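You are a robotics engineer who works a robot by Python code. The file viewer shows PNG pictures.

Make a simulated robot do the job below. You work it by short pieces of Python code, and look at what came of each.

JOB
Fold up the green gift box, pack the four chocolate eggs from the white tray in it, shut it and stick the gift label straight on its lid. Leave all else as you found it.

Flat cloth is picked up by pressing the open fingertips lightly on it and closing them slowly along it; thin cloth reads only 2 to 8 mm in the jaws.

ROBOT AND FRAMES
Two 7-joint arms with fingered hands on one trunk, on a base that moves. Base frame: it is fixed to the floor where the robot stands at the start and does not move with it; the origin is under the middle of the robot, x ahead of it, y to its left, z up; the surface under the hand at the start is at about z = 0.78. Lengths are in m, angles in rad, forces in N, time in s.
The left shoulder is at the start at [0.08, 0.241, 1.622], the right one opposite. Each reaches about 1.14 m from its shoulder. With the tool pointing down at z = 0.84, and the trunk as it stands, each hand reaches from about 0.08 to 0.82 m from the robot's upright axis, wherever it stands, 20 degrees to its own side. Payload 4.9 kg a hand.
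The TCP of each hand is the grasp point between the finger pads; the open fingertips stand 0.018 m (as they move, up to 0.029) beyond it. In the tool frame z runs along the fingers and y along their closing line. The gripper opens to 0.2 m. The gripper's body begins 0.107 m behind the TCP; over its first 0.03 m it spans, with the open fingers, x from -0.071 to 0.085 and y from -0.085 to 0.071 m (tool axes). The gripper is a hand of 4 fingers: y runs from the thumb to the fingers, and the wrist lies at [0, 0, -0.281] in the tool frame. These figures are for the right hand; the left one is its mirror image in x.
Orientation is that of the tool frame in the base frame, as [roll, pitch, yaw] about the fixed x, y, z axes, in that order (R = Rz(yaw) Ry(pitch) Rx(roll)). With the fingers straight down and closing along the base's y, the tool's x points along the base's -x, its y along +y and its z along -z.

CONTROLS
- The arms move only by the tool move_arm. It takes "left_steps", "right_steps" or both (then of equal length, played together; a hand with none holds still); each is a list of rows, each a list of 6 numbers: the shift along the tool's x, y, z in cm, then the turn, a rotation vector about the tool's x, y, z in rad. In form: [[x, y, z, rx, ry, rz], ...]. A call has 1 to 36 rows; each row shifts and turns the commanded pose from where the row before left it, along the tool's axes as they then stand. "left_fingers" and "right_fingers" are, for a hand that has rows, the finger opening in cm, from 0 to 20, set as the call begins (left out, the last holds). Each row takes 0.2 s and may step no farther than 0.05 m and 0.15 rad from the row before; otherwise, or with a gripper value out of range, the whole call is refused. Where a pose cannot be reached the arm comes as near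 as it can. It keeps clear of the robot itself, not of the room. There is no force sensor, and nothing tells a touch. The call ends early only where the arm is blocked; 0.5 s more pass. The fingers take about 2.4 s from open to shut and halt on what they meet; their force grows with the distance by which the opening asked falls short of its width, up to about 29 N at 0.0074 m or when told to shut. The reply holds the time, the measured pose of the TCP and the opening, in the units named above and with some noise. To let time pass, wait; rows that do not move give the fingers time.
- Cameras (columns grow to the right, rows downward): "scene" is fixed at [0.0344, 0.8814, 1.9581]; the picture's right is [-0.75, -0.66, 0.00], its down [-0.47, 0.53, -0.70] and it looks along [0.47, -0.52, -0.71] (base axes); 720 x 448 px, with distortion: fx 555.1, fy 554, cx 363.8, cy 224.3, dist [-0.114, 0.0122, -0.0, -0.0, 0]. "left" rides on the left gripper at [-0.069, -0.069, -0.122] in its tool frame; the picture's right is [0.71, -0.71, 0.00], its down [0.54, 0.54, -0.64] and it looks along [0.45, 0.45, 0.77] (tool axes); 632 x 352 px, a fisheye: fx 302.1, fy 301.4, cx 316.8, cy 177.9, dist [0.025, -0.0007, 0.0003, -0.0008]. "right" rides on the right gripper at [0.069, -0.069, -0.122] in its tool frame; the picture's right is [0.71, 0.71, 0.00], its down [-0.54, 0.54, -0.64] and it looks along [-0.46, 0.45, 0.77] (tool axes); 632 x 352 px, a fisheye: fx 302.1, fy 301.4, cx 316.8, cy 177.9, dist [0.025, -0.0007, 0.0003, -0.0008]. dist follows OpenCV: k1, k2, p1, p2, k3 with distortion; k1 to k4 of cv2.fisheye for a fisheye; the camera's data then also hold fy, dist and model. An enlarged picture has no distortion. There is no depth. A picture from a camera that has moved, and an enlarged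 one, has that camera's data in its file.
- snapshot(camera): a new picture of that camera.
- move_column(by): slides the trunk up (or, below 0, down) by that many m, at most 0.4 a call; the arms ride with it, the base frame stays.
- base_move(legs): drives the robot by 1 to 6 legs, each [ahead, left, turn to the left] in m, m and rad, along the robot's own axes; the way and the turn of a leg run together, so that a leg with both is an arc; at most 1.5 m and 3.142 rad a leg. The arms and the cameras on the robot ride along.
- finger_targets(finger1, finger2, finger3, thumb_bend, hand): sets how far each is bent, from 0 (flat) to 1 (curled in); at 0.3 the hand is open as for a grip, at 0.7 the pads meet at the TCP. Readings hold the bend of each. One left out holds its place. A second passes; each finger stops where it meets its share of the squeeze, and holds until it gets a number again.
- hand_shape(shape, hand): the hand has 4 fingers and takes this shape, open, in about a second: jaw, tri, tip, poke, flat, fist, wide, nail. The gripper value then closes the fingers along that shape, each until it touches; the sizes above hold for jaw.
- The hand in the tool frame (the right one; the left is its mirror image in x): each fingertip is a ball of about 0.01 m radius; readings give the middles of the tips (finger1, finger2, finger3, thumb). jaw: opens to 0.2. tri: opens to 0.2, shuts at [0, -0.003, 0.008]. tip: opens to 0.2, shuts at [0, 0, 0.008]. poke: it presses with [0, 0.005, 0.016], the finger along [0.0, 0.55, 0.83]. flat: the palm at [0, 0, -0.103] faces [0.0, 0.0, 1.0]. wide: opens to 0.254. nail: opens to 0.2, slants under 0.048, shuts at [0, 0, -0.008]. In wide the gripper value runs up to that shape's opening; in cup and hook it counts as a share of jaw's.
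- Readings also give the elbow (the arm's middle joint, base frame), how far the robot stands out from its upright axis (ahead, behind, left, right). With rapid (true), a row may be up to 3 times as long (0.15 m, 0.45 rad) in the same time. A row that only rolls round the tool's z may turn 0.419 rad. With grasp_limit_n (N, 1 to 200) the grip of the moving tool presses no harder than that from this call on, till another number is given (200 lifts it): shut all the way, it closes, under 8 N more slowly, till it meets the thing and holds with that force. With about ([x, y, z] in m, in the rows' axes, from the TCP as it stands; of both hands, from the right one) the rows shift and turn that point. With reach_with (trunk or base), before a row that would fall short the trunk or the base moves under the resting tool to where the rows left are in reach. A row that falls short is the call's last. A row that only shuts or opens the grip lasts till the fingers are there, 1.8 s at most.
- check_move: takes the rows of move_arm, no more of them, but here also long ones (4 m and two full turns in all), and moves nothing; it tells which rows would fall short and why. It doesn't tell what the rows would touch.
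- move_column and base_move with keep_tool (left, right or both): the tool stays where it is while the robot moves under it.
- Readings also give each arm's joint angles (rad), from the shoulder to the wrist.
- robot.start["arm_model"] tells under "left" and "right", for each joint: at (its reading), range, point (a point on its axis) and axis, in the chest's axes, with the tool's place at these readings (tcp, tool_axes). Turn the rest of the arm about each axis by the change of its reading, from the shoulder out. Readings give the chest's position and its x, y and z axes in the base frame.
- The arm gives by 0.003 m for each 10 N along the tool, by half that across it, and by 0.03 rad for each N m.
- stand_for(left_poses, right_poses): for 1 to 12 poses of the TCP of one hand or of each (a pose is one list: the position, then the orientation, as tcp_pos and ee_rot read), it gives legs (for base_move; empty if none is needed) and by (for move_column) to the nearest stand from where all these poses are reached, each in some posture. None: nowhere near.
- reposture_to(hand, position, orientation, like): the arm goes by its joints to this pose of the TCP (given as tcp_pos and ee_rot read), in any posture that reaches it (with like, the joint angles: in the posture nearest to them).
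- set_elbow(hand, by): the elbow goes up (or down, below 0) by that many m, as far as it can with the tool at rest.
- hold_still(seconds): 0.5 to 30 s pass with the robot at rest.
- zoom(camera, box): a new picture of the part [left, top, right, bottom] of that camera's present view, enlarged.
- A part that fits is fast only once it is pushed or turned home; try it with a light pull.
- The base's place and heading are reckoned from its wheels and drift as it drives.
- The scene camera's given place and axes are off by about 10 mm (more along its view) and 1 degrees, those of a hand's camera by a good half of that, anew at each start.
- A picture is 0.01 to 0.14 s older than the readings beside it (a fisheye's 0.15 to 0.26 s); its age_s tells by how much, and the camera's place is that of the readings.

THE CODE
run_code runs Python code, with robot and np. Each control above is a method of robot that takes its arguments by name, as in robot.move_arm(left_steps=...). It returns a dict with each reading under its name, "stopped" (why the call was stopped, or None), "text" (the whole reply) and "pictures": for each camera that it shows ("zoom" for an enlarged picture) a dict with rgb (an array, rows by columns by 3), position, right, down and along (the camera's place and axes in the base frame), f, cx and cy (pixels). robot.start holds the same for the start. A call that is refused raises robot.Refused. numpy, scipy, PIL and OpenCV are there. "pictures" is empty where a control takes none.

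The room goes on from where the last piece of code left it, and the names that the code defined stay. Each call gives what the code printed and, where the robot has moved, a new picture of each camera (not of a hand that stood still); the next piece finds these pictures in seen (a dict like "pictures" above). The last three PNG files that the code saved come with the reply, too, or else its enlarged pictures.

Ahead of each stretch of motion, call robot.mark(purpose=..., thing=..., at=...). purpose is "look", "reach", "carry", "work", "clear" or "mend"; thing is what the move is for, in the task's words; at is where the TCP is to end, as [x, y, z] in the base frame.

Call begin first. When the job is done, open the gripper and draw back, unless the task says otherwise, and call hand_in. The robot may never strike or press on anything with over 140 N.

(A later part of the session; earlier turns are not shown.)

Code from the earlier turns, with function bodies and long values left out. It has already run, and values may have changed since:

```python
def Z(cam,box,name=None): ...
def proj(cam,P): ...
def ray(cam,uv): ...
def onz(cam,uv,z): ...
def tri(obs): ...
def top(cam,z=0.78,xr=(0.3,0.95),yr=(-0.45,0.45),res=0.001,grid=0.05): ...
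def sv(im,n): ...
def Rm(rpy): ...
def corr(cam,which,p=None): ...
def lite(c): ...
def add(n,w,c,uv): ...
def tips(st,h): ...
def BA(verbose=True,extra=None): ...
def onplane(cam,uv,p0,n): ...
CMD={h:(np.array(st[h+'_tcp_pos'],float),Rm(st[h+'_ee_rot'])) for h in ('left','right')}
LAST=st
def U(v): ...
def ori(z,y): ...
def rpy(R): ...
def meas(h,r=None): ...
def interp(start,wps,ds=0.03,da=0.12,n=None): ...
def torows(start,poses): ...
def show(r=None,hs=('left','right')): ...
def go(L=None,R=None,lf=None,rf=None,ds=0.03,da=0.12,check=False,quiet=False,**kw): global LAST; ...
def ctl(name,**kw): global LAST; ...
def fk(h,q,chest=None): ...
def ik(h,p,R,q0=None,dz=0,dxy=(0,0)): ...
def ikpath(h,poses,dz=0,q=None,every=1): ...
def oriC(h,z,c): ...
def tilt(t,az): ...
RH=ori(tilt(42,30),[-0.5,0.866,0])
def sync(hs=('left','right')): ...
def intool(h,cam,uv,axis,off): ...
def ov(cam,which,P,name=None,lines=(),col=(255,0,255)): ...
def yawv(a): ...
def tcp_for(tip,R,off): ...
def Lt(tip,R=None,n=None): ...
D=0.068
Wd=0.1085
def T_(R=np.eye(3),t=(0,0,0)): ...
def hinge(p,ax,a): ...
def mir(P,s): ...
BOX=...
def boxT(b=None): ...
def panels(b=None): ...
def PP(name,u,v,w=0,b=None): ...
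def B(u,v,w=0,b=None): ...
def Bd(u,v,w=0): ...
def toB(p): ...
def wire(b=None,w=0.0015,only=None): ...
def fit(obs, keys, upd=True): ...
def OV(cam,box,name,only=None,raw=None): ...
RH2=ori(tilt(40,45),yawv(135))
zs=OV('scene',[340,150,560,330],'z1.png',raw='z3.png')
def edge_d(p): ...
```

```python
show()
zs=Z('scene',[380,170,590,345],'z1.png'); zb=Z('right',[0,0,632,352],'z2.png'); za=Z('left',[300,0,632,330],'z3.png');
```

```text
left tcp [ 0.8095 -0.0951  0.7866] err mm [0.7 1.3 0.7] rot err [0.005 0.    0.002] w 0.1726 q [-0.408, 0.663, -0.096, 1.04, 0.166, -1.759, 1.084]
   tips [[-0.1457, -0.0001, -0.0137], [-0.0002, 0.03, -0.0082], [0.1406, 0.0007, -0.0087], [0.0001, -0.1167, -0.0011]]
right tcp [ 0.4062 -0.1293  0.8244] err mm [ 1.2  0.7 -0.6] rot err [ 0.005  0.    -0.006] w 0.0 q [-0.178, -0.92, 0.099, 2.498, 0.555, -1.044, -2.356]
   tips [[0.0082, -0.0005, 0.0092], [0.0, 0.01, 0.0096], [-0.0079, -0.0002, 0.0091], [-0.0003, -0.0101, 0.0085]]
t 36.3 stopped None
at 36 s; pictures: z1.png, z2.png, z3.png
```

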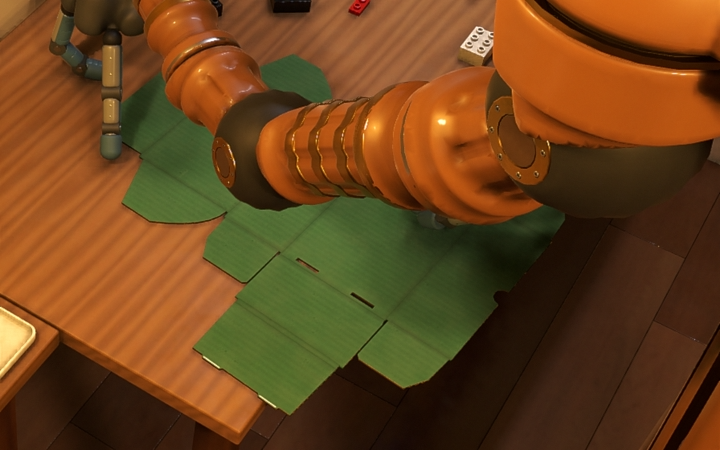

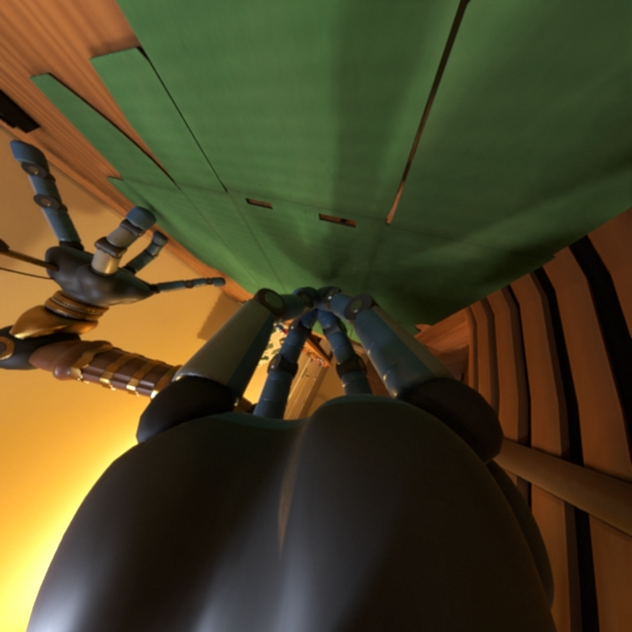

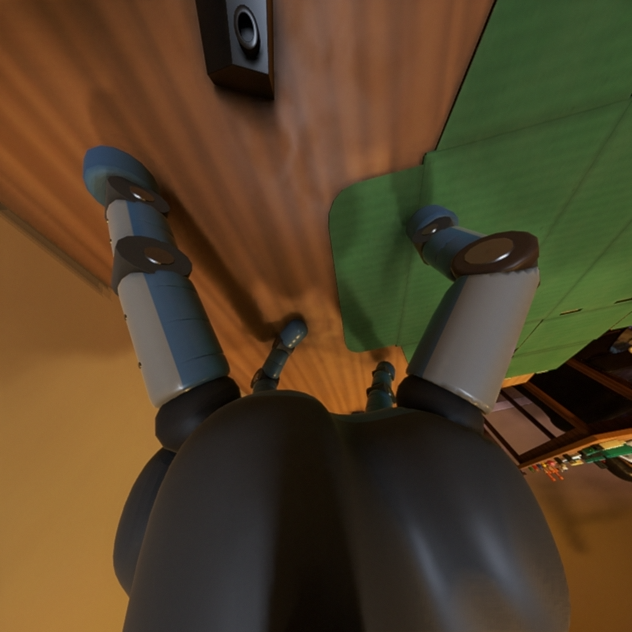

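```python
fit([('scene',zs,(193,348),'bL',(.060,.269)),('scene',zs,(290,414),'bL',(-.060,.269)),('scene',zs,(123,202),'wL',(.243,.167)),('scene',zs,(152,221),'wL',(.2,.167)),('scene',zs,(307,265),'base',(.035,.1019)),('scene',zs,(362,300),'base',(-.035,.1019)),('right',zb,(337,220),'base',(-.035,-.1019)),('right',zb,(259,203.5),'base',(.035,-.1019)),('left',za,(422,165),'tuck',(.275,-.093))],['x','y','yaw'])
for q in [(-D,Wd),(-D,-Wd),(-D,.187),(-D,-.187),(-.06,.269),(-.06,-.269),(0,0),(-.143,0)]: print(q,np.round(B(*q),3),round(edge_d(B(*q)),4))
r=robot.snapshot(camera='left'); print(r['text']); print(toB(tips(LAST,'left')[3]))
```

```text
{'x': 0.4377, 'y': -0.0999, 'yaw': 0.2422} res mm [ 0.8  0.5  0.5  1.3 -2.7  1.3 -1.8  1.7  0.8  0.5  1.  -0.  -2.1  0.7 -1.5  1.3  0.2 -2.6]
(-0.068, 0.1085) [0.369 0.008 0.778] -0.0568
(-0.068, -0.1085) [ 0.37  -0.209  0.778] -0.0775
(-0.068, 0.187) [0.369 0.087 0.778] -0.0494
(-0.068, -0.187) [ 0.37  -0.287  0.778] -0.085
(-0.06, 0.269) [0.377 0.169 0.778] -0.0336
(-0.06, -0.269) [ 0.379 -0.369  0.778] -0.0848
(0, 0) [ 0.438 -0.1    0.778] 0.0005
(-0.143, 0) [ 0.295 -0.101  0.778] -0.1418
taken
[ 0.27459815 -0.05956664  0.02311564]
at 36 s; pictures: none, as the robot has not moved
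```

```python
TB_=np.array([0,-0.1167,-0.0011]); R0=ori(tilt(0,0),yawv(33))
def Tt(p,R,n): return (tcp_for(p,R,TB_),R,n)
p0=B(0.262,-0.04,0.0115); p1=p0+[0.034,0.034,0]
robot.mark(purpose='mend',thing='green gift box',at=list(Tt(p1,R0,1)[0]))
go(L=[Tt(p0+[0,0,0.010],R0,3),Tt(p0,R0,3),Tt(p1,R0,7)])
print(toB(tips(LAST,'left')[3]))
zs=Z('scene',[370,170,580,345],'z1.png'); zb=Z('right',[100,0,520,200],'z2.png');
```

```text
left tcp [ 0.832 -0.041  0.788] err mm [ 0.3  0.2 -0.9] rot err [-0.001  0.004  0.002] w 0.1886 q [-0.342, 0.607, -0.126, 1.148, 0.075, -1.752, 1.033]
   tips [[-0.1457, -0.0001, -0.0137], [-0.0002, 0.03, -0.0082], [0.1406, 0.0007, -0.0087], [-0.0001, -0.1415, -0.013]]
t 39.2 stopped None
[ 0.27581399 -0.01965489  0.02300817]
at 39 s; pictures: scene, left, z1.png, z2.png
```

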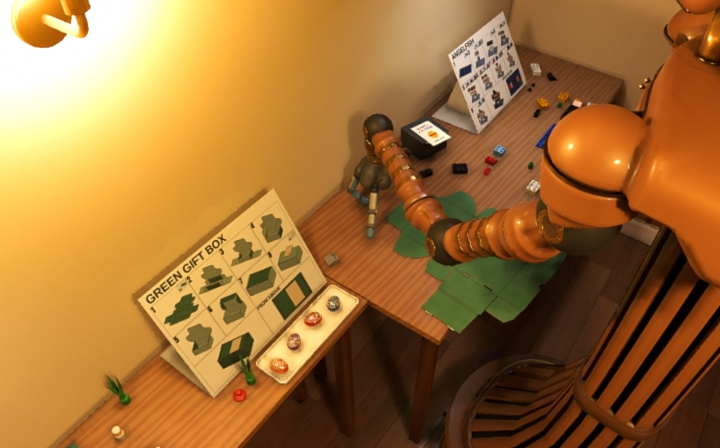

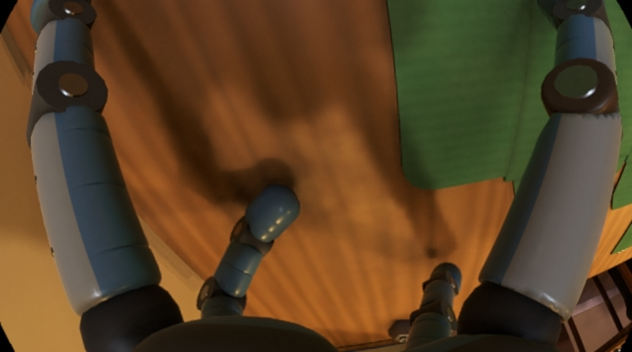

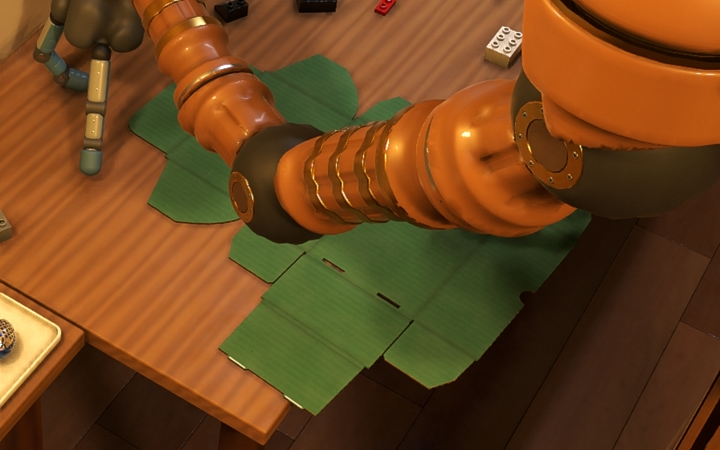

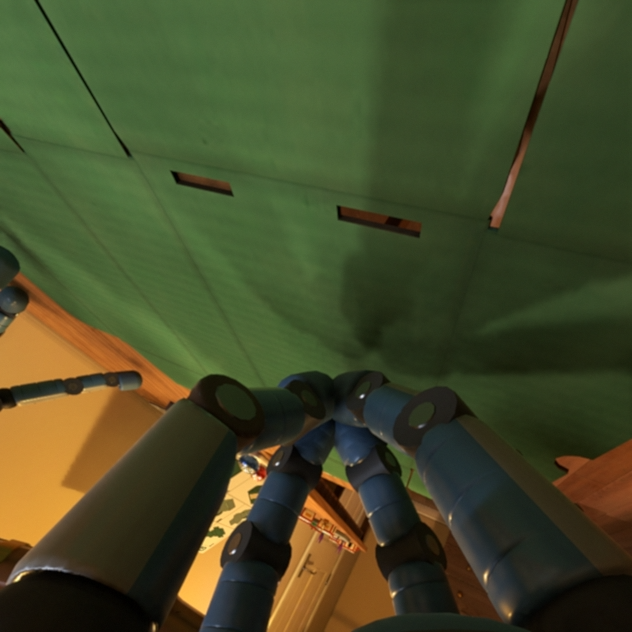

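```python
TB_=np.array([0,-0.1415,-0.013]); R0=ori(tilt(7,33),yawv(33))
p0=B(0.268,-0.025,0.0115); p1=p0+[0.033,0.034,0]
robot.mark(purpose='mend',thing='green gift box',at=list(Tt(p1,R0,1)[0]))
go(L=[Tt(p0+[0,0,0.004],R0,2),Tt(p0,R0,2),Tt(p1,R0,7)])
print(toB(tips(LAST,'left')[3]))
zs=Z('scene',[370,170,580,345],'z1.png'); zb=Z('right',[100,0,520,200],'z2.png');
```

```text
left tcp [ 0.8594 -0.0122  0.7943] err mm [ 1.5  0.2 -0. ] rot err [-0.007  0.011  0.002] w 0.1867 q [-0.309, 0.595, -0.154, 1.185, -0.007, -1.714, 1.014]
   tips [[-0.1457, -0.0001, -0.0137], [-0.0002, 0.03, -0.0082], [0.1406, 0.0007, -0.0087], [0.0003, -0.1387, -0.0112]]
t 41.9 stopped None
[0.30509234 0.01065743 0.01176272]
at 42 s; pictures: scene, left, z1.png, z2.png
```

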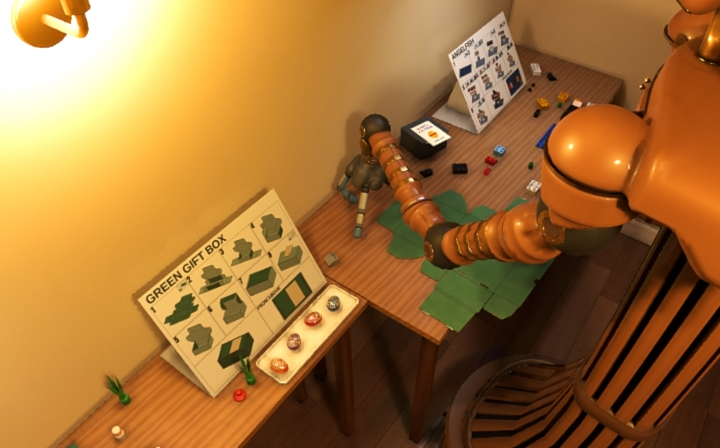

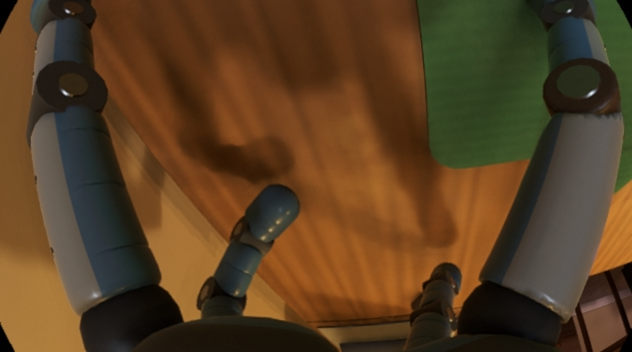

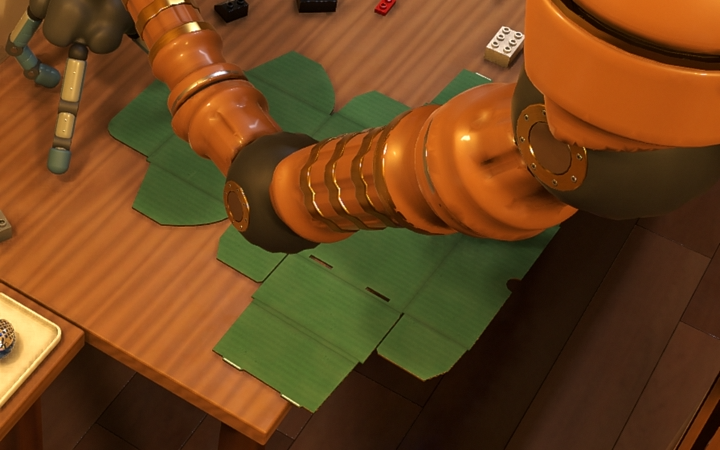

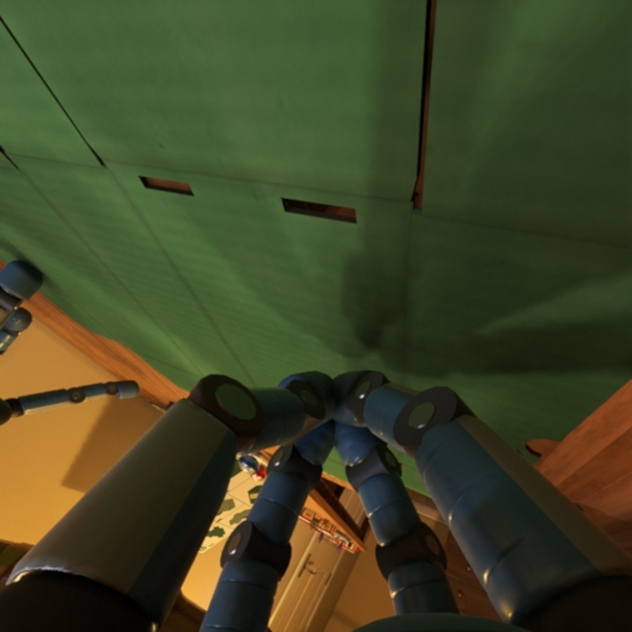

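```python
fit([('scene',zs,(214,350),'bL',(.060,.269)),('scene',zs,(314,412),'bL',(-.060,.269)),('scene',zs,(133,207),'wL',(.243,.167)),('scene',zs,(163,224),'wL',(.2,.167)),('scene',zs,(321,261),'base',(.035,.1019)),('scene',zs,(378,294),'base',(-.035,.1019)),('right',zb,(319,210),'base',(-.035,-.1019)),('right',zb,(166,186),'base',(.035,-.1019))],['x','y','yaw'])
for q in [(-D,Wd),(-D,-Wd),(-D,.187),(-D,-.187),(-.06,.269),(-.06,-.269),(0,0),(-.143,0)]: print(q,np.round(B(*q),3),round(edge_d(B(*q)),4))
print(toB(tips(LAST,'left')[3]))
```

```text
{'x': 0.454, 'y': -0.0978, 'yaw': 2.795} res mm [-0.4 -0.9 -0.8  0.6  0.1 -1.4  0.9  0.2  2.   0.9  1.4  0.5 -1.7  1.2 -1.4  1.3]
(-0.068, 0.1085) [0.381 0.007 0.778] -0.0454
(-0.068, -0.1085) [ 0.391 -0.21   0.778] -0.0565
(-0.068, 0.187) [0.377 0.086 0.778] -0.0414
(-0.068, -0.187) [ 0.395 -0.288  0.778] -0.0604
(-0.06, 0.269) [0.381 0.168 0.778] -0.0293
(-0.06, -0.269) [ 0.407 -0.369  0.778] -0.0566
(0, 0) [ 0.454 -0.098  0.778] 0.017
(-0.143, 0) [ 0.311 -0.105  0.778] -0.1258
[ 0.28884905 -0.00422003  0.01176272]
at 42 s; pictures: none, as the robot has not moved
```

```python
RN=ori(tilt(-12,7),yawv(7))
robot.mark(purpose='work',thing='green gift box',at=list(B(-0.06,-0.03,0.02)))
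go(L=[(CMD['left'][0]+[-0.005,-0.003,0.012],None,1),Lt(B(0.372,0.025,0.022),n=6),Lt(B(0.364,0.025,0.0125),n=2)],R=[(B(-0.06,-0.03,0.032),RH2,6)],quiet=True)
go(R=[(B(-0.06,-0.03,0.0195),RH2,4)]); show(hs=('left',))
zc=OV('scene',[340,150,520,330],'z1.png'); zb=Z('right',[0,0,220,200],'z2.png'); za=Z('left',[150,0,480,330],'z3.png');
```

```text
right tcp [ 0.3956 -0.1324  0.799 ] err mm [ 0.  -1.7  1. ] rot err [ 0.004 -0.    -0.006] w 0.0 q [-0.192, -0.942, 0.096, 2.44, 0.572, -0.965, -2.389]
   tips [[0.0082, -0.0005, 0.0092], [0.0, 0.01, 0.0096], [-0.0079, -0.0002, 0.0091], [-0.0003, -0.0101, 0.0085]]
t 45.1 stopped None
left tcp [ 0.7868 -0.0575  0.7891] err mm [0.5 1.3 0. ] rot err [0.007 0.    0.003] w 0.1884 q [-0.335, 0.651, -0.166, 1.065, 0.218, -1.878, 0.632]
   tips [[-0.1457, -0.0001, -0.0137], [-0.0002, 0.03, -0.0082], [0.1406, 0.0007, -0.0087], [0.0003, -0.142, -0.0118]]
t 45.1 stopped None
at 45 s; pictures: scene, right, left, z1.png, z2.png, z3.png
```

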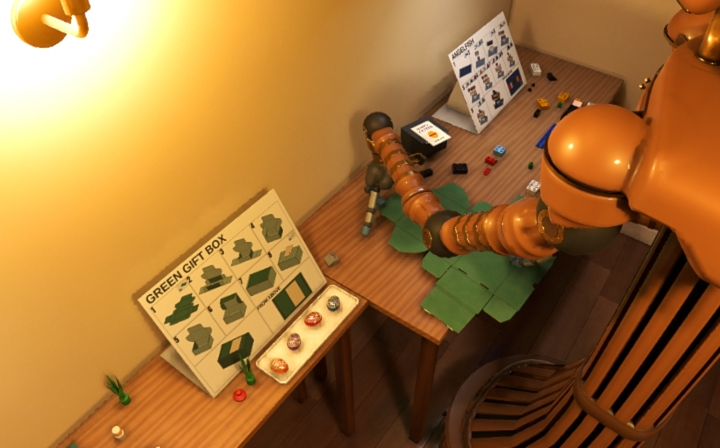

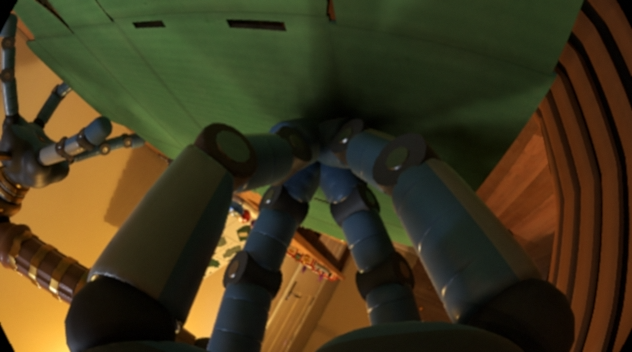

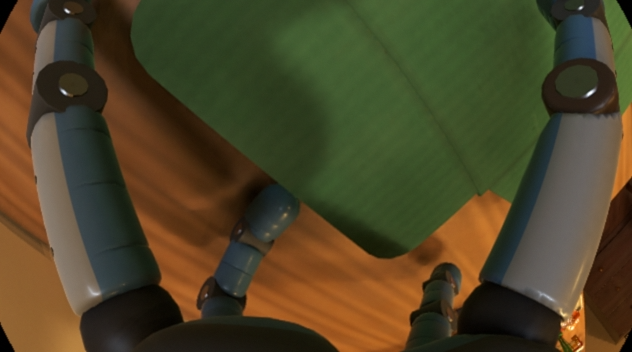

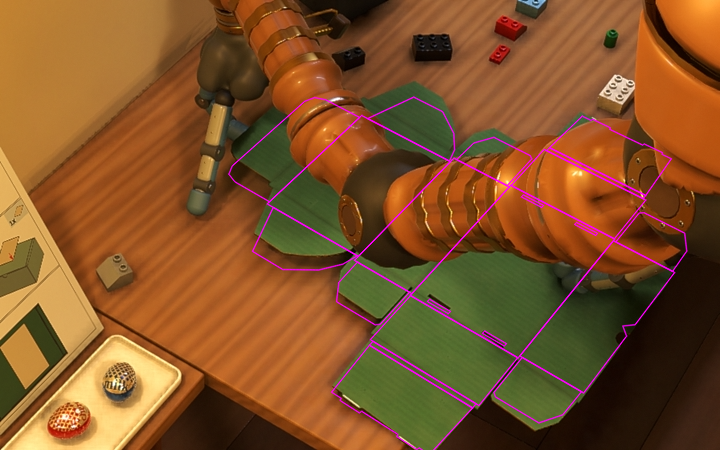

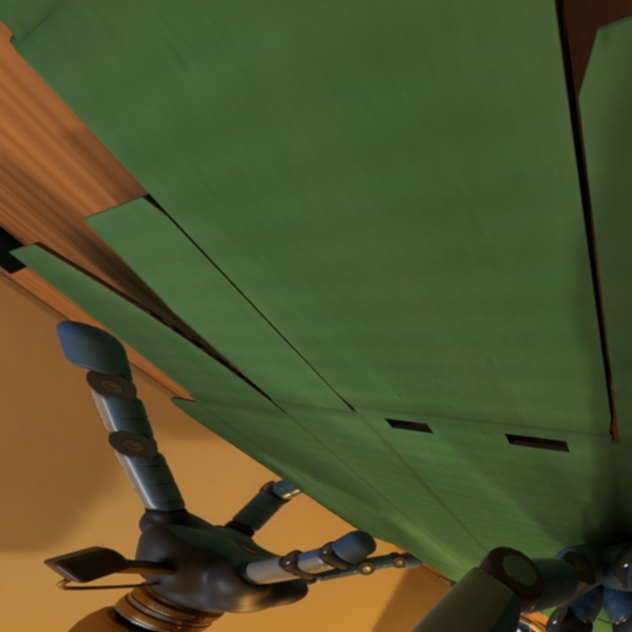

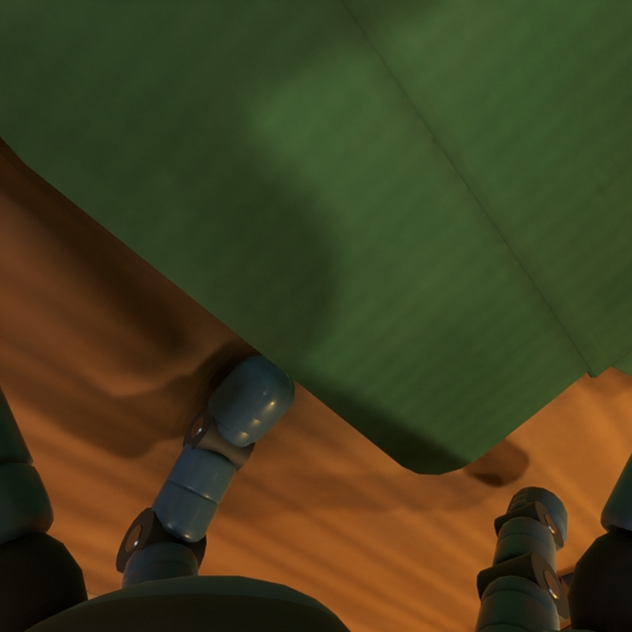

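```python
cl=corr(za,'left')
print([np.round(toB(onplane(cl,uv,B(0.344,0),Bd(1,0))),4) for uv in [(290,373),(100,225),(390,457)]], np.round(toB(onplane(cl,(588,374),B(0.274,0),Bd(1,0))),4))
robot.mark(purpose='work',thing='green gift box',at=list(Lt(B(0.331,0.015,0.03))[0]))
go(L=[Lt(B(0.333,0.02,0.0125),n=4),Lt(B(0.330,0.015,0.03),n=3)],quiet=True)
go(R=[(B(-0.05,-0.03,0.036),RH2,2),(B(0.005,-0.04,0.036),RH2,3),(B(0.005,-0.04,0.0232),RH2,3)]); show(hs=('left',))
zc=OV('scene',[340,150,520,330],'z1.png'); zb=Z('right',[0,0,320,200],'z2.png'); za=Z('left',[150,0,480,330],'z3.png');
```

```text
[array([0.344 , 0.0161, 0.0344]), array([ 0.344 , -0.0475,  0.0374]), array([0.344 , 0.0668, 0.0362])] [0.274  0.0996 0.0277]
right tcp [ 0.4628 -0.1386  0.804 ] err mm [ 1.8 -1.1  2.3] rot err [ 0.007 -0.001 -0.005] w 0.0 q [-0.208, -0.761, 0.157, 2.402, 0.579, -1.108, -2.342]
   tips [[0.0082, -0.0005, 0.0092], [0.0, 0.01, 0.0096], [-0.0095, 0.0, 0.0089], [-0.0003, -0.0101, 0.0085]]
t 48.9 stopped None
left tcp [ 0.7533 -0.0704  0.805 ] err mm [ 0.5  0.1 -1.6] rot err [0.003 0.003 0.002] w 0.1884 q [-0.361, 0.586, -0.162, 1.213, 0.227, -1.96, 0.681]
   tips [[-0.1457, -0.0001, -0.0137], [0.0001, 0.0304, -0.0068], [0.1406, 0.0007, -0.0087], [0.0003, -0.142, -0.0118]]
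t 48.9 stopped None
at 49 s; pictures: scene, right, left, z1.png, z2.png, z3.png
```

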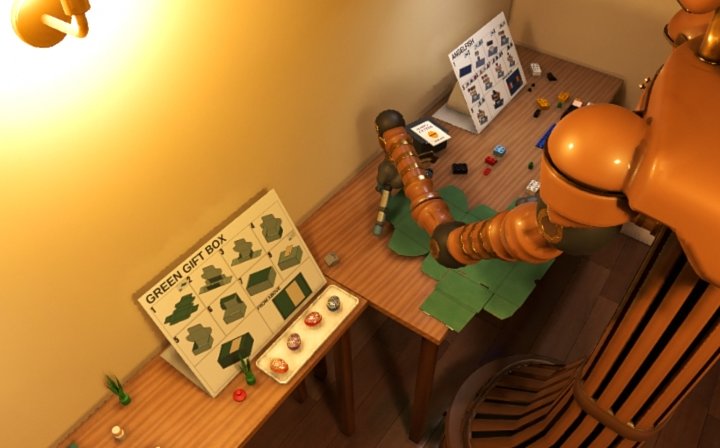

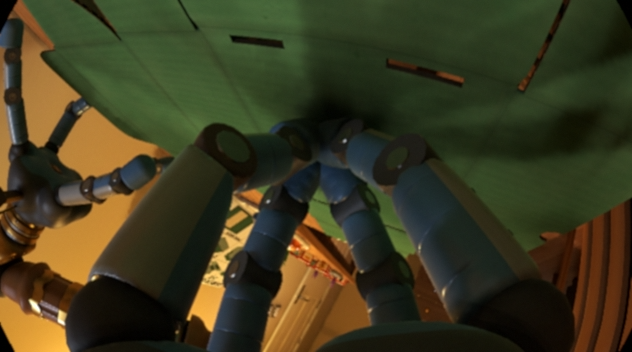

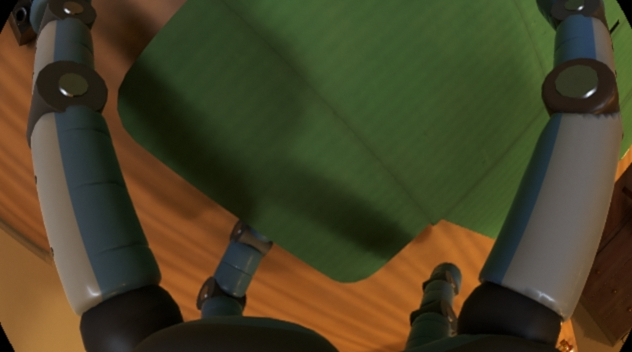

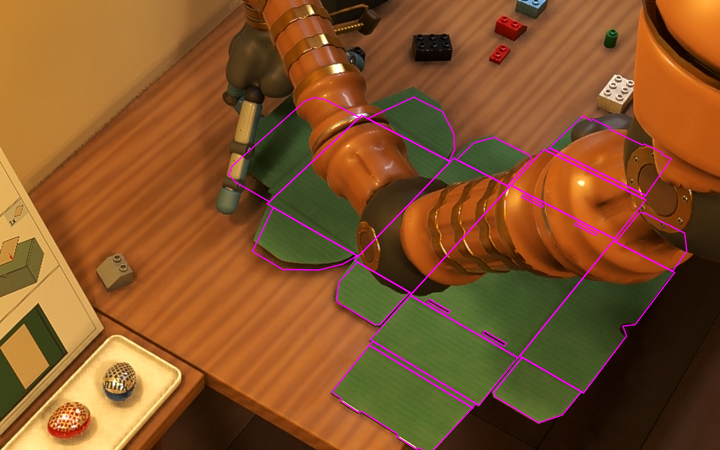

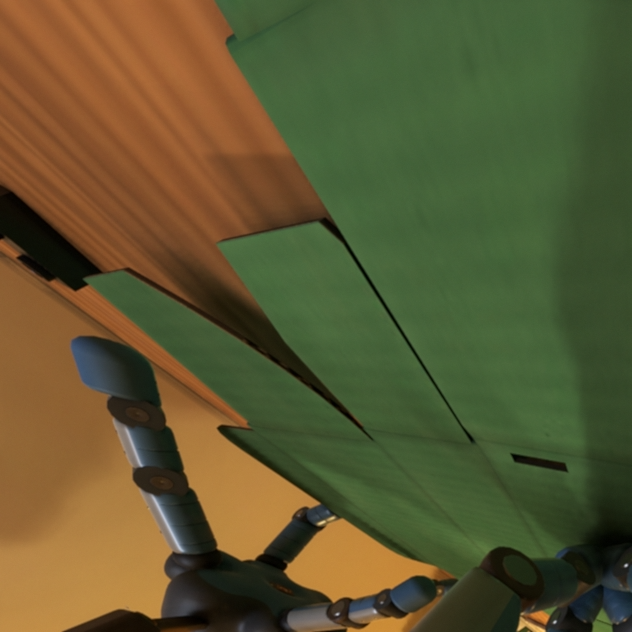

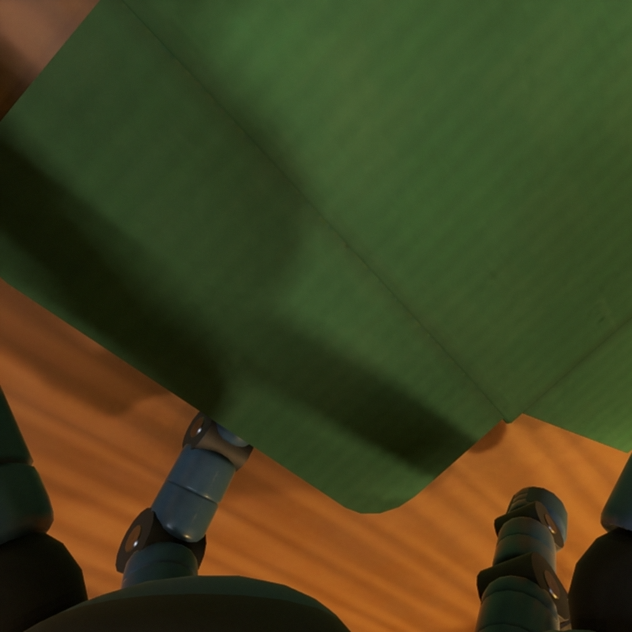

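```python
def arcL(th):
    r=np.interp(th,[9,30,60,90,125],[0.262,0.258,0.248,0.24,0.24]); tau=np.interp(th,[9,25,60,90,115,130],[-12,0,14,28,40,45]); v=np.interp(th,[9,50,90],[0.015,0.02,0.035])
    t=np.deg2rad(th); R=ori(tilt(tau,BOX['yaw']+2),yawv(BOX['yaw']+2))
    return Lt(B(D+r*np.cos(t)+0.0135*np.sin(t),v,0.0015+r*np.sin(t)-0.0135*np.cos(t)),R,1)
A=[arcL(t) for t in np.arange(14,121,6)]
ikpath('left',A,every=2)
go(L=A,check=True)
```

```text
left [ 0.747 -0.069  0.826] q [-0.35  0.55 -0.19  1.32  0.2  -1.98  0.66] err 0.000 0.000 elbow [0.44 0.14 1.02]
left [ 0.73  -0.068  0.873] q [-0.02  0.56 -0.72  1.58  0.39 -1.99  0.91] err 0.000 0.000 elbow [0.45 0.21 1.02]
left [ 0.702 -0.068  0.916] q [ 0.2   0.67 -1.09  1.77  0.57 -1.99  1.15] err 0.000 0.000 elbow [0.48 0.26 1.04]
left [ 0.665 -0.068  0.951] q [ 0.29  0.79 -1.3   1.94  0.67 -1.99  1.37] err 0.000 0.000 elbow [0.51 0.3  1.07]
left [ 0.623 -0.066  0.977] q [ 0.33  0.9  -1.46  2.1   0.73 -1.99  1.59] err 0.000 0.000 elbow [0.53 0.32 1.11]
left [ 0.576 -0.064  0.993] q [ 0.31  1.03 -1.61  2.25  0.75 -1.99  1.83] err 0.000 0.000 elbow [0.56 0.32 1.15]
left [ 0.528 -0.061  0.999] q [ 0.22  1.18 -1.75  2.36  0.78 -1.99  2.11] err 0.000 0.000 elbow [0.59 0.29 1.2 ]
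left [ 0.48  -0.062  0.997] q [ 0.05  1.33 -1.9   2.43  0.82 -1.99  2.44] err 0.000 0.000 elbow [0.62 0.22 1.26]
left [ 0.433 -0.064  0.986] q [-0.2   1.45 -2.05  2.45  0.89 -1.99  2.77] err 0.000 0.000 elbow [0.61 0.12 1.31]
left [ 0.41  -0.066  0.976] q [-0.33  1.48 -2.12  2.43  0.94 -1.99  2.92] err 0.000 0.000 elbow [0.59 0.07 1.32]
18 rows; every row is in reach
left fingertips at the last pose, as now bent (base frame): [[0.415, -0.211, 0.987], [0.43, -0.064, 1.001], [0.394, 0.075, 0.983], [0.296, -0.075, 0.893]]
at 49 s; pictures: scene
```

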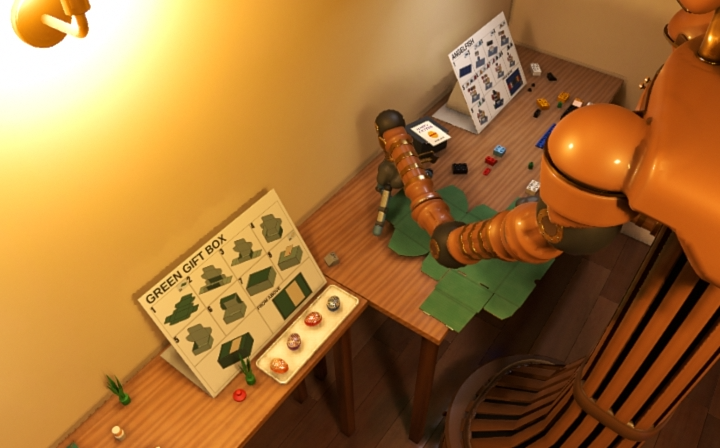

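```python
robot.mark(purpose='work',thing='green gift box',at=list(arcL(44)[0]))
go(L=[arcL(t) for t in np.arange(14,45,5)]); show(hs=('right',))
BOX.update(back=44)
zc=OV('scene',[340,110,540,330],'z1.png'); zb=OV('right',[0,0,320,260],'z2.png'); za=Z('left',[100,0,560,330],'z3.png');
```

```text
left tcp [ 0.6878 -0.0679  0.9328] err mm [ 3.3  0.4 -1.5] rot err [-0.001 -0.002  0.002] w 0.1884 q [0.239, 0.693, -1.162, 1.864, 0.579, -2.011, 1.225]
   tips [[-0.1457, -0.0001, -0.0137], [-0.0003, 0.0307, -0.0073], [0.1406, 0.0007, -0.0087], [0.0003, -0.142, -0.0118]]
t 50.8 stopped None
right tcp [ 0.4613 -0.1399  0.8067] err mm [ 0.3 -2.4  5. ] rot err [ 0.007 -0.004 -0.003] w 0.0 q [-0.208, -0.763, 0.159, 2.405, 0.581, -1.11, -2.342]
   tips [[0.0065, 0.0001, 0.0088], [-0.0015, 0.0097, 0.0096], [-0.0095, 0.0, 0.0089], [-0.0003, -0.0101, 0.0085]]
t 50.8 stopped None
at 51 s; pictures: scene, left, z1.png, z2.png, z3.png
```

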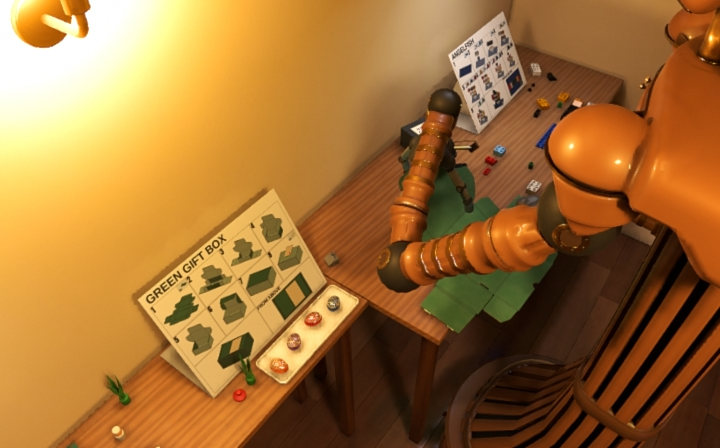

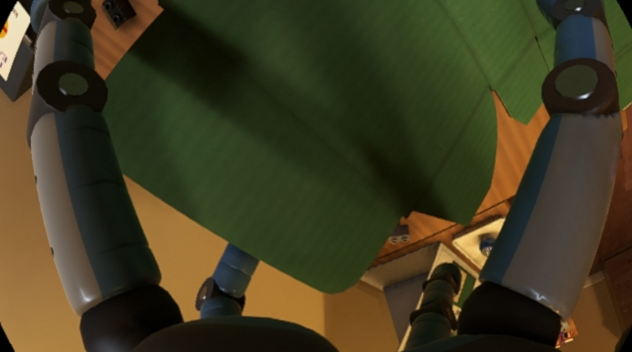

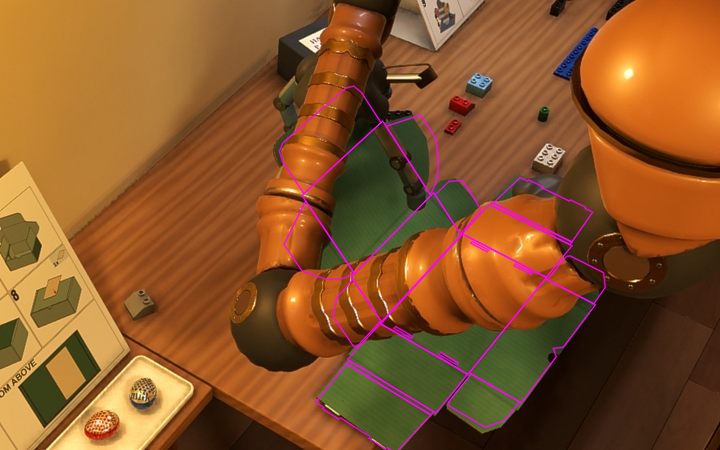

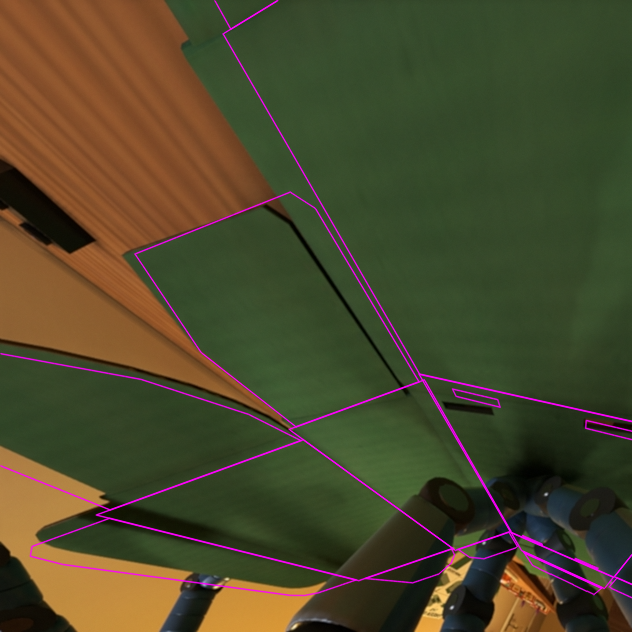

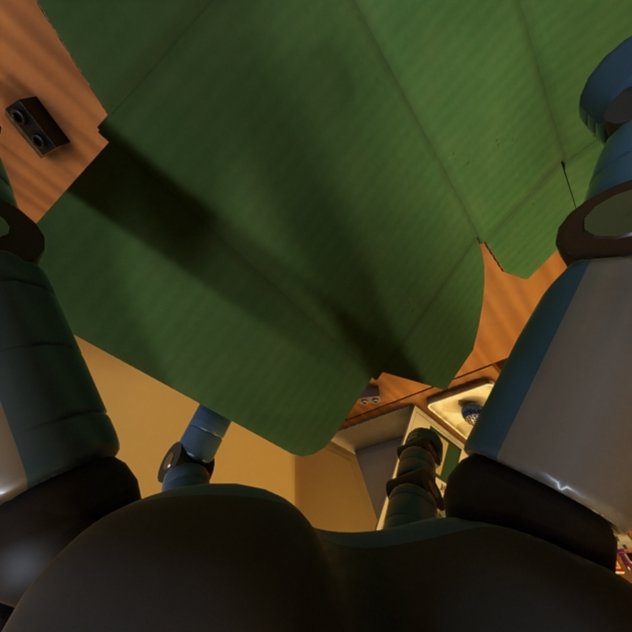

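```python
BOX['pu']=-0.017
fit([('left',za,(106,137),'tuck',(.275,-.093)),('left',za,(371,378),'tuck',(.275,.093)),('left',za,(480,241),'lid',(.1465,.0975)),('left',za,(563,163),'base',(D,.106)),('left',za,(446,388),'wL',(.243,.167)),('left',za,(474,348),'wL',(.2,.167)),
('right',zb,(123,255),'eBR',(.126,-.167)),('right',zb,(468,408),'base',(.035,-.1019)),('right',zb,(182,46),'sR',(.0675,-.187)),('right',zb,(293,430),'lid',(.1465,-.0975)),('right',zb,(408,394),'base',(D,-.106))],['x','y','yaw','pitch','back','lid'])
ov(za,'left',[],'z1.png',wire()); ov(zb,'right',[],'z2.png',wire());
```

```text
{'x': 0.4524, 'y': -0.0981, 'yaw': 3.1176, 'pitch': 8.5187, 'back': 22.3154, 'lid': 12.4849} res mm [ 0.1 -0.4  1.5 -1.7 -4.  -5.4 -3.8 -3.9 -0.6  0.5 -0.4 -2.1 -0.4  2.9  1.2  0.7 -2.3  1.2  1.1  4.2  1.3  1.2]
at 51 s; pictures: z1.png, z2.png
```

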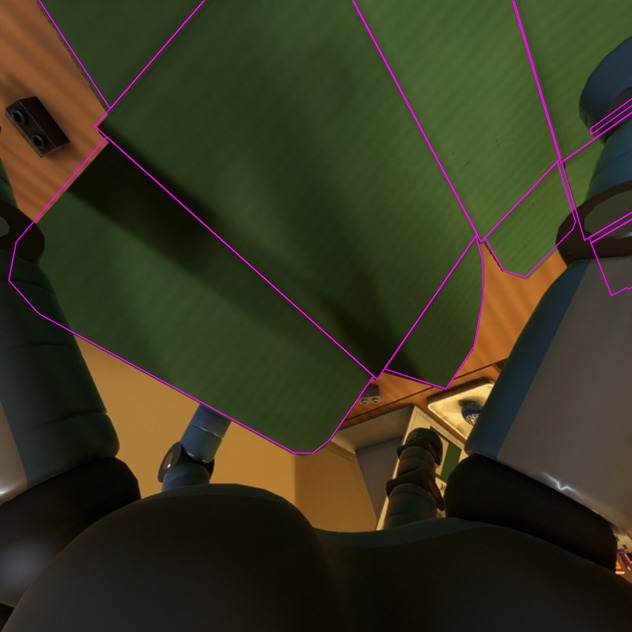

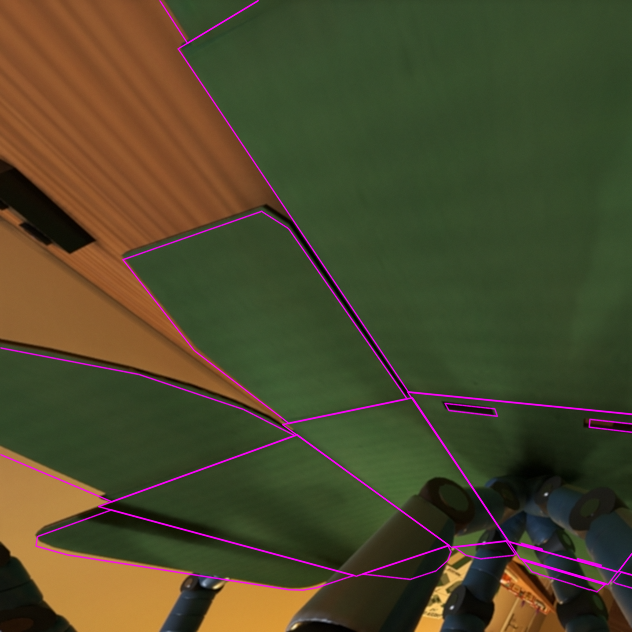

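```python
RH3=ori(tilt(46,45),yawv(135))
robot.mark(purpose='work',thing='green gift box',at=list(arcL(94)[0]))
go(R=[(B(0.015,-0.045,0.026),RH3,2),(B(0.015,-0.045,0.0205),RH3,2)])
r=ctl('move_column',by=0.2,keep_tool='both'); show()
BOX.update(pitch=0)
```

```text
right tcp [ 0.4698 -0.143   0.8041] err mm [ 0.  -0.8  5.1] rot err [0.003 0.001 0.003] w 0.0 q [-0.232, -0.782, 0.209, 2.353, 0.735, -0.995, -2.447]
   tips [[0.0065, 0.0001, 0.0088], [-0.0015, 0.0097, 0.0096], [-0.0095, 0.0, 0.0089], [-0.0003, -0.0101, 0.0085]]
t 51.9 stopped None
left tcp [ 0.6868 -0.0675  0.9319] err mm [ 2.3  0.8 -2.4] rot err [-0.001  0.003  0.001] w 0.1884 q [0.326, 0.534, -1.344, 1.573, 0.405, -1.63, 1.121]
   tips [[-0.1457, -0.0001, -0.0137], [-0.0003, 0.0307, -0.0073], [0.1406, 0.0007, -0.0087], [0.0003, -0.142, -0.0118]]
right tcp [ 0.469  -0.143   0.8032] err mm [-0.8 -0.8  4.2] rot err [-0.001  0.003  0.   ] w 0.0 q [-0.302, -0.651, 0.185, 1.808, 0.939, -0.665, -2.78]
   tips [[0.0065, 0.0001, 0.0088], [-0.0015, 0.0097, 0.0096], [-0.0095, 0.0, 0.0089], [-0.0003, -0.0101, 0.0085]]
t 55.5 stopped None
at 56 s; pictures: scene, right
```

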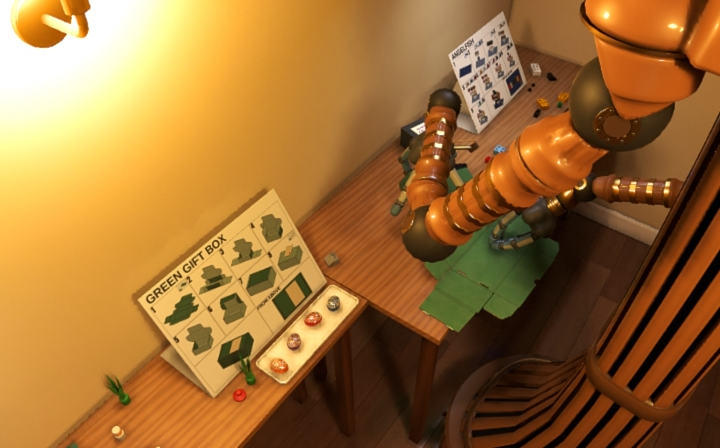

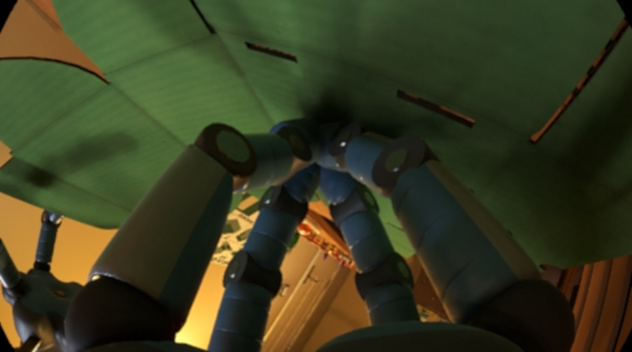

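```python
go(L=[arcL(t) for t in np.arange(49,95,5)]); show(hs=('right',))
BOX.update(back=80,lid=16)
zc=OV('scene',[380,130,580,330],'z1.png',raw=None); zb=Z('right',[0,0,400,352],'z2.png'); za=Z('left',[100,0,560,330],'z3.png');
```

```text
left tcp [ 0.494  -0.0607  0.9973] err mm [ 0.1  0.9 -1.3] rot err [-0.001 -0.     0.001] w 0.1884 q [0.785, 0.435, -2.189, 2.124, -0.18, -1.84, 1.492]
   tips [[-0.1457, -0.0001, -0.0137], [-0.0003, 0.0307, -0.0073], [0.1406, 0.0007, -0.0087], [0.0003, -0.142, -0.0118]]
t 58.8 stopped None
right tcp [ 0.469  -0.1431  0.8031] err mm [-0.8 -0.9  4.1] rot err [-0.001  0.003  0.   ] w 0.0 q [-0.304, -0.646, 0.187, 1.799, 0.942, -0.663, -2.784]
   tips [[0.0065, 0.0001, 0.0088], [-0.0015, 0.0097, 0.0096], [-0.0095, 0.0, 0.0089], [-0.0003, -0.0101, 0.0085]]
t 58.8 stopped None
at 59 s; pictures: scene, left, z1.png, z2.png, z3.png
```

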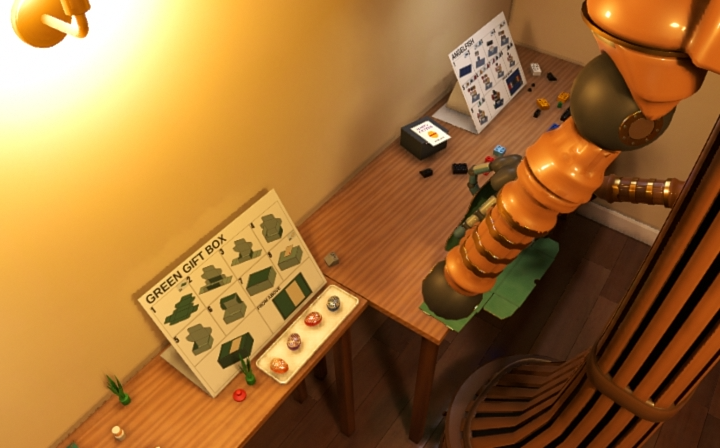

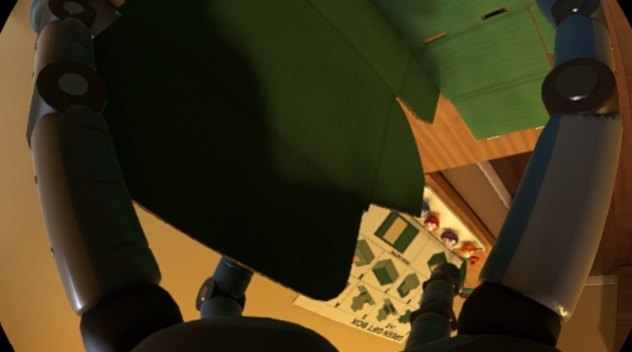

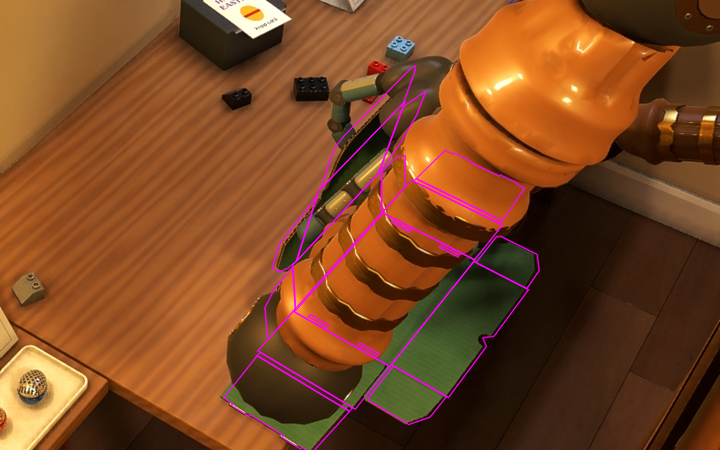

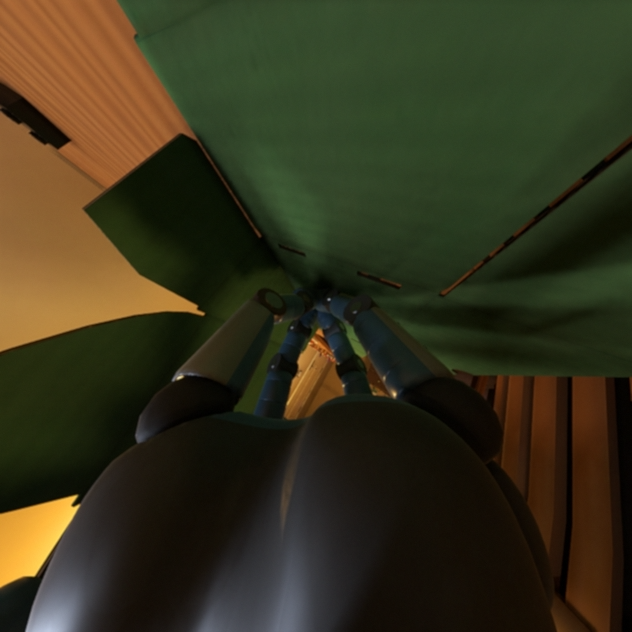

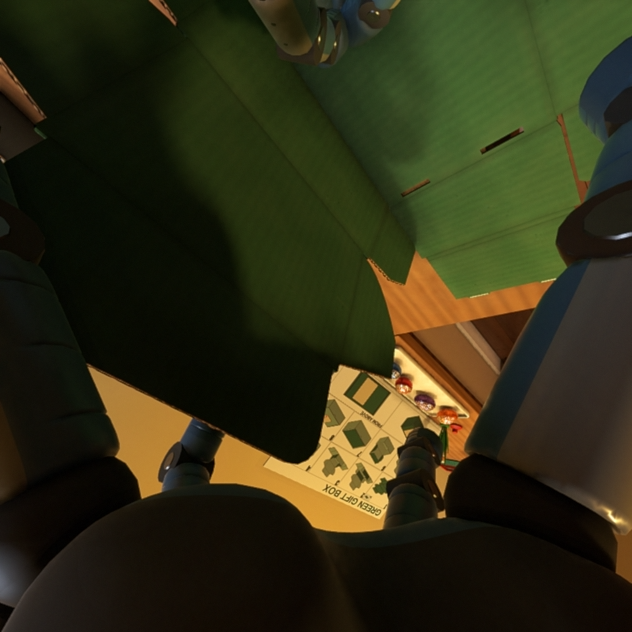

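```python
fit([('left',za,(46,138),'tuck',(.275,-.093)),('left',za,(331,371),'tuck',(.275,.093)),('left',za,(367,258),'lid',(.1465,.0975)),('left',za,(393,377),'wL',(.243,.167)),('left',za,(403,284),'eBL',(.126,.167)),('left',za,(416,188),'base',(.035,.1019)),('left',za,(502,141),'base',(-.035,.1019)),('left',za,(176,26),'lid',(.1465,-.0975)),
('right',zb,(84,208),'eBR',(.126,-.167)),('right',zb,(292,249),'base',(.035,-.1019)),('right',zb,(379,280),'base',(-.035,-.1019)),('right',zb,(134,37),'sR',(.0675,-.187)),('right',zb,(204,314),'lid',(.1465,-.0975))],['x','y','yaw','back','lid'])
ov(za,'left',[],'z1.png',wire()); ov(zb,'right',[],'z2.png',wire());
```

```text
{'x': 0.4559, 'y': -0.0987, 'yaw': 3.4985, 'back': 88.0492, 'lid': 7.1169} res mm [-3.8 -2.6 -1.  -3.3 -4.1 -7.4 -3.1  0.   1.6 -2.6 -2.7 -2.6 -2.4 -3.8  6.7  5.5  6.2 -2.7  0.4 -1.  -0.1 -2.7  0.9 -0.8  5.2 -1.6]
at 59 s; pictures: z1.png, z2.png
```

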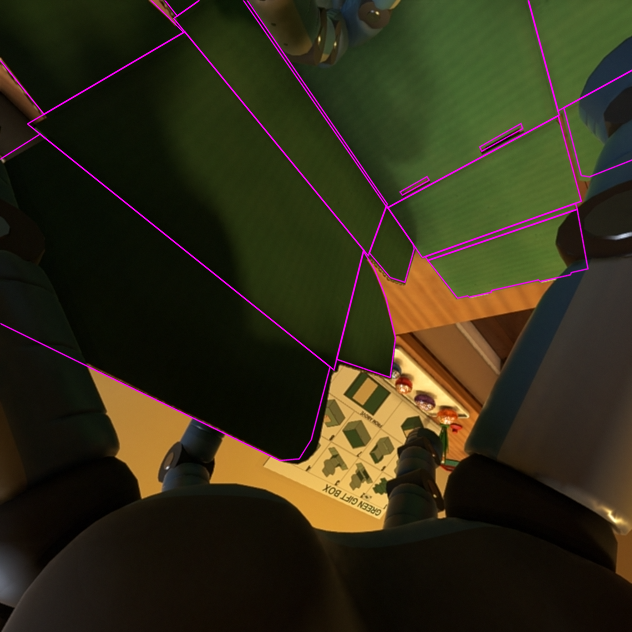

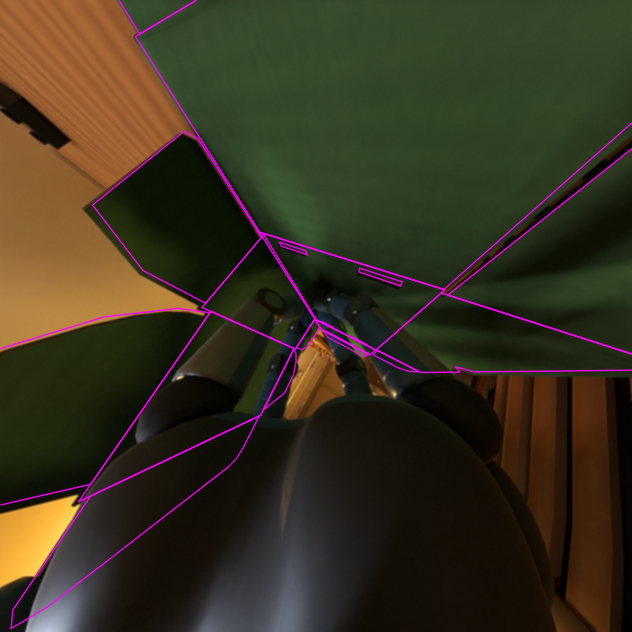

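```python
robot.mark(purpose='work',thing='green gift box',at=list(arcL(62)[0]))
go(L=[arcL(t) for t in (89,83,77,71,66,62)]); show(hs=('right',))
zb=Z('right',[0,0,400,352],'z2.png'); za=Z('left',[100,0,560,330],'z3.png');
```

```text
left tcp [ 0.6262 -0.0658  0.9763] err mm [ 2.1 -1.  -0.4] rot err [ 0.    -0.001  0.001] w 0.1884 q [0.487, 0.382, -1.489, 1.847, 0.148, -1.756, 1.148]
   tips [[-0.1457, -0.0001, -0.0137], [-0.0004, 0.0301, -0.0075], [0.1406, 0.0007, -0.0087], [0.0003, -0.142, -0.0118]]
t 60.5 stopped None
right tcp [ 0.4691 -0.1432  0.8031] err mm [-0.7 -1.   4.1] rot err [ 0.     0.004 -0.002] w 0.0 q [-0.302, -0.648, 0.187, 1.799, 0.942, -0.663, -2.782]
   tips [[0.0069, 0.0009, 0.009], [-0.0015, 0.0097, 0.0096], [-0.0095, 0.0, 0.0089], [-0.0003, -0.0101, 0.0085]]
t 60.5 stopped None
at 61 s; pictures: scene, left, z2.png, z3.png
```

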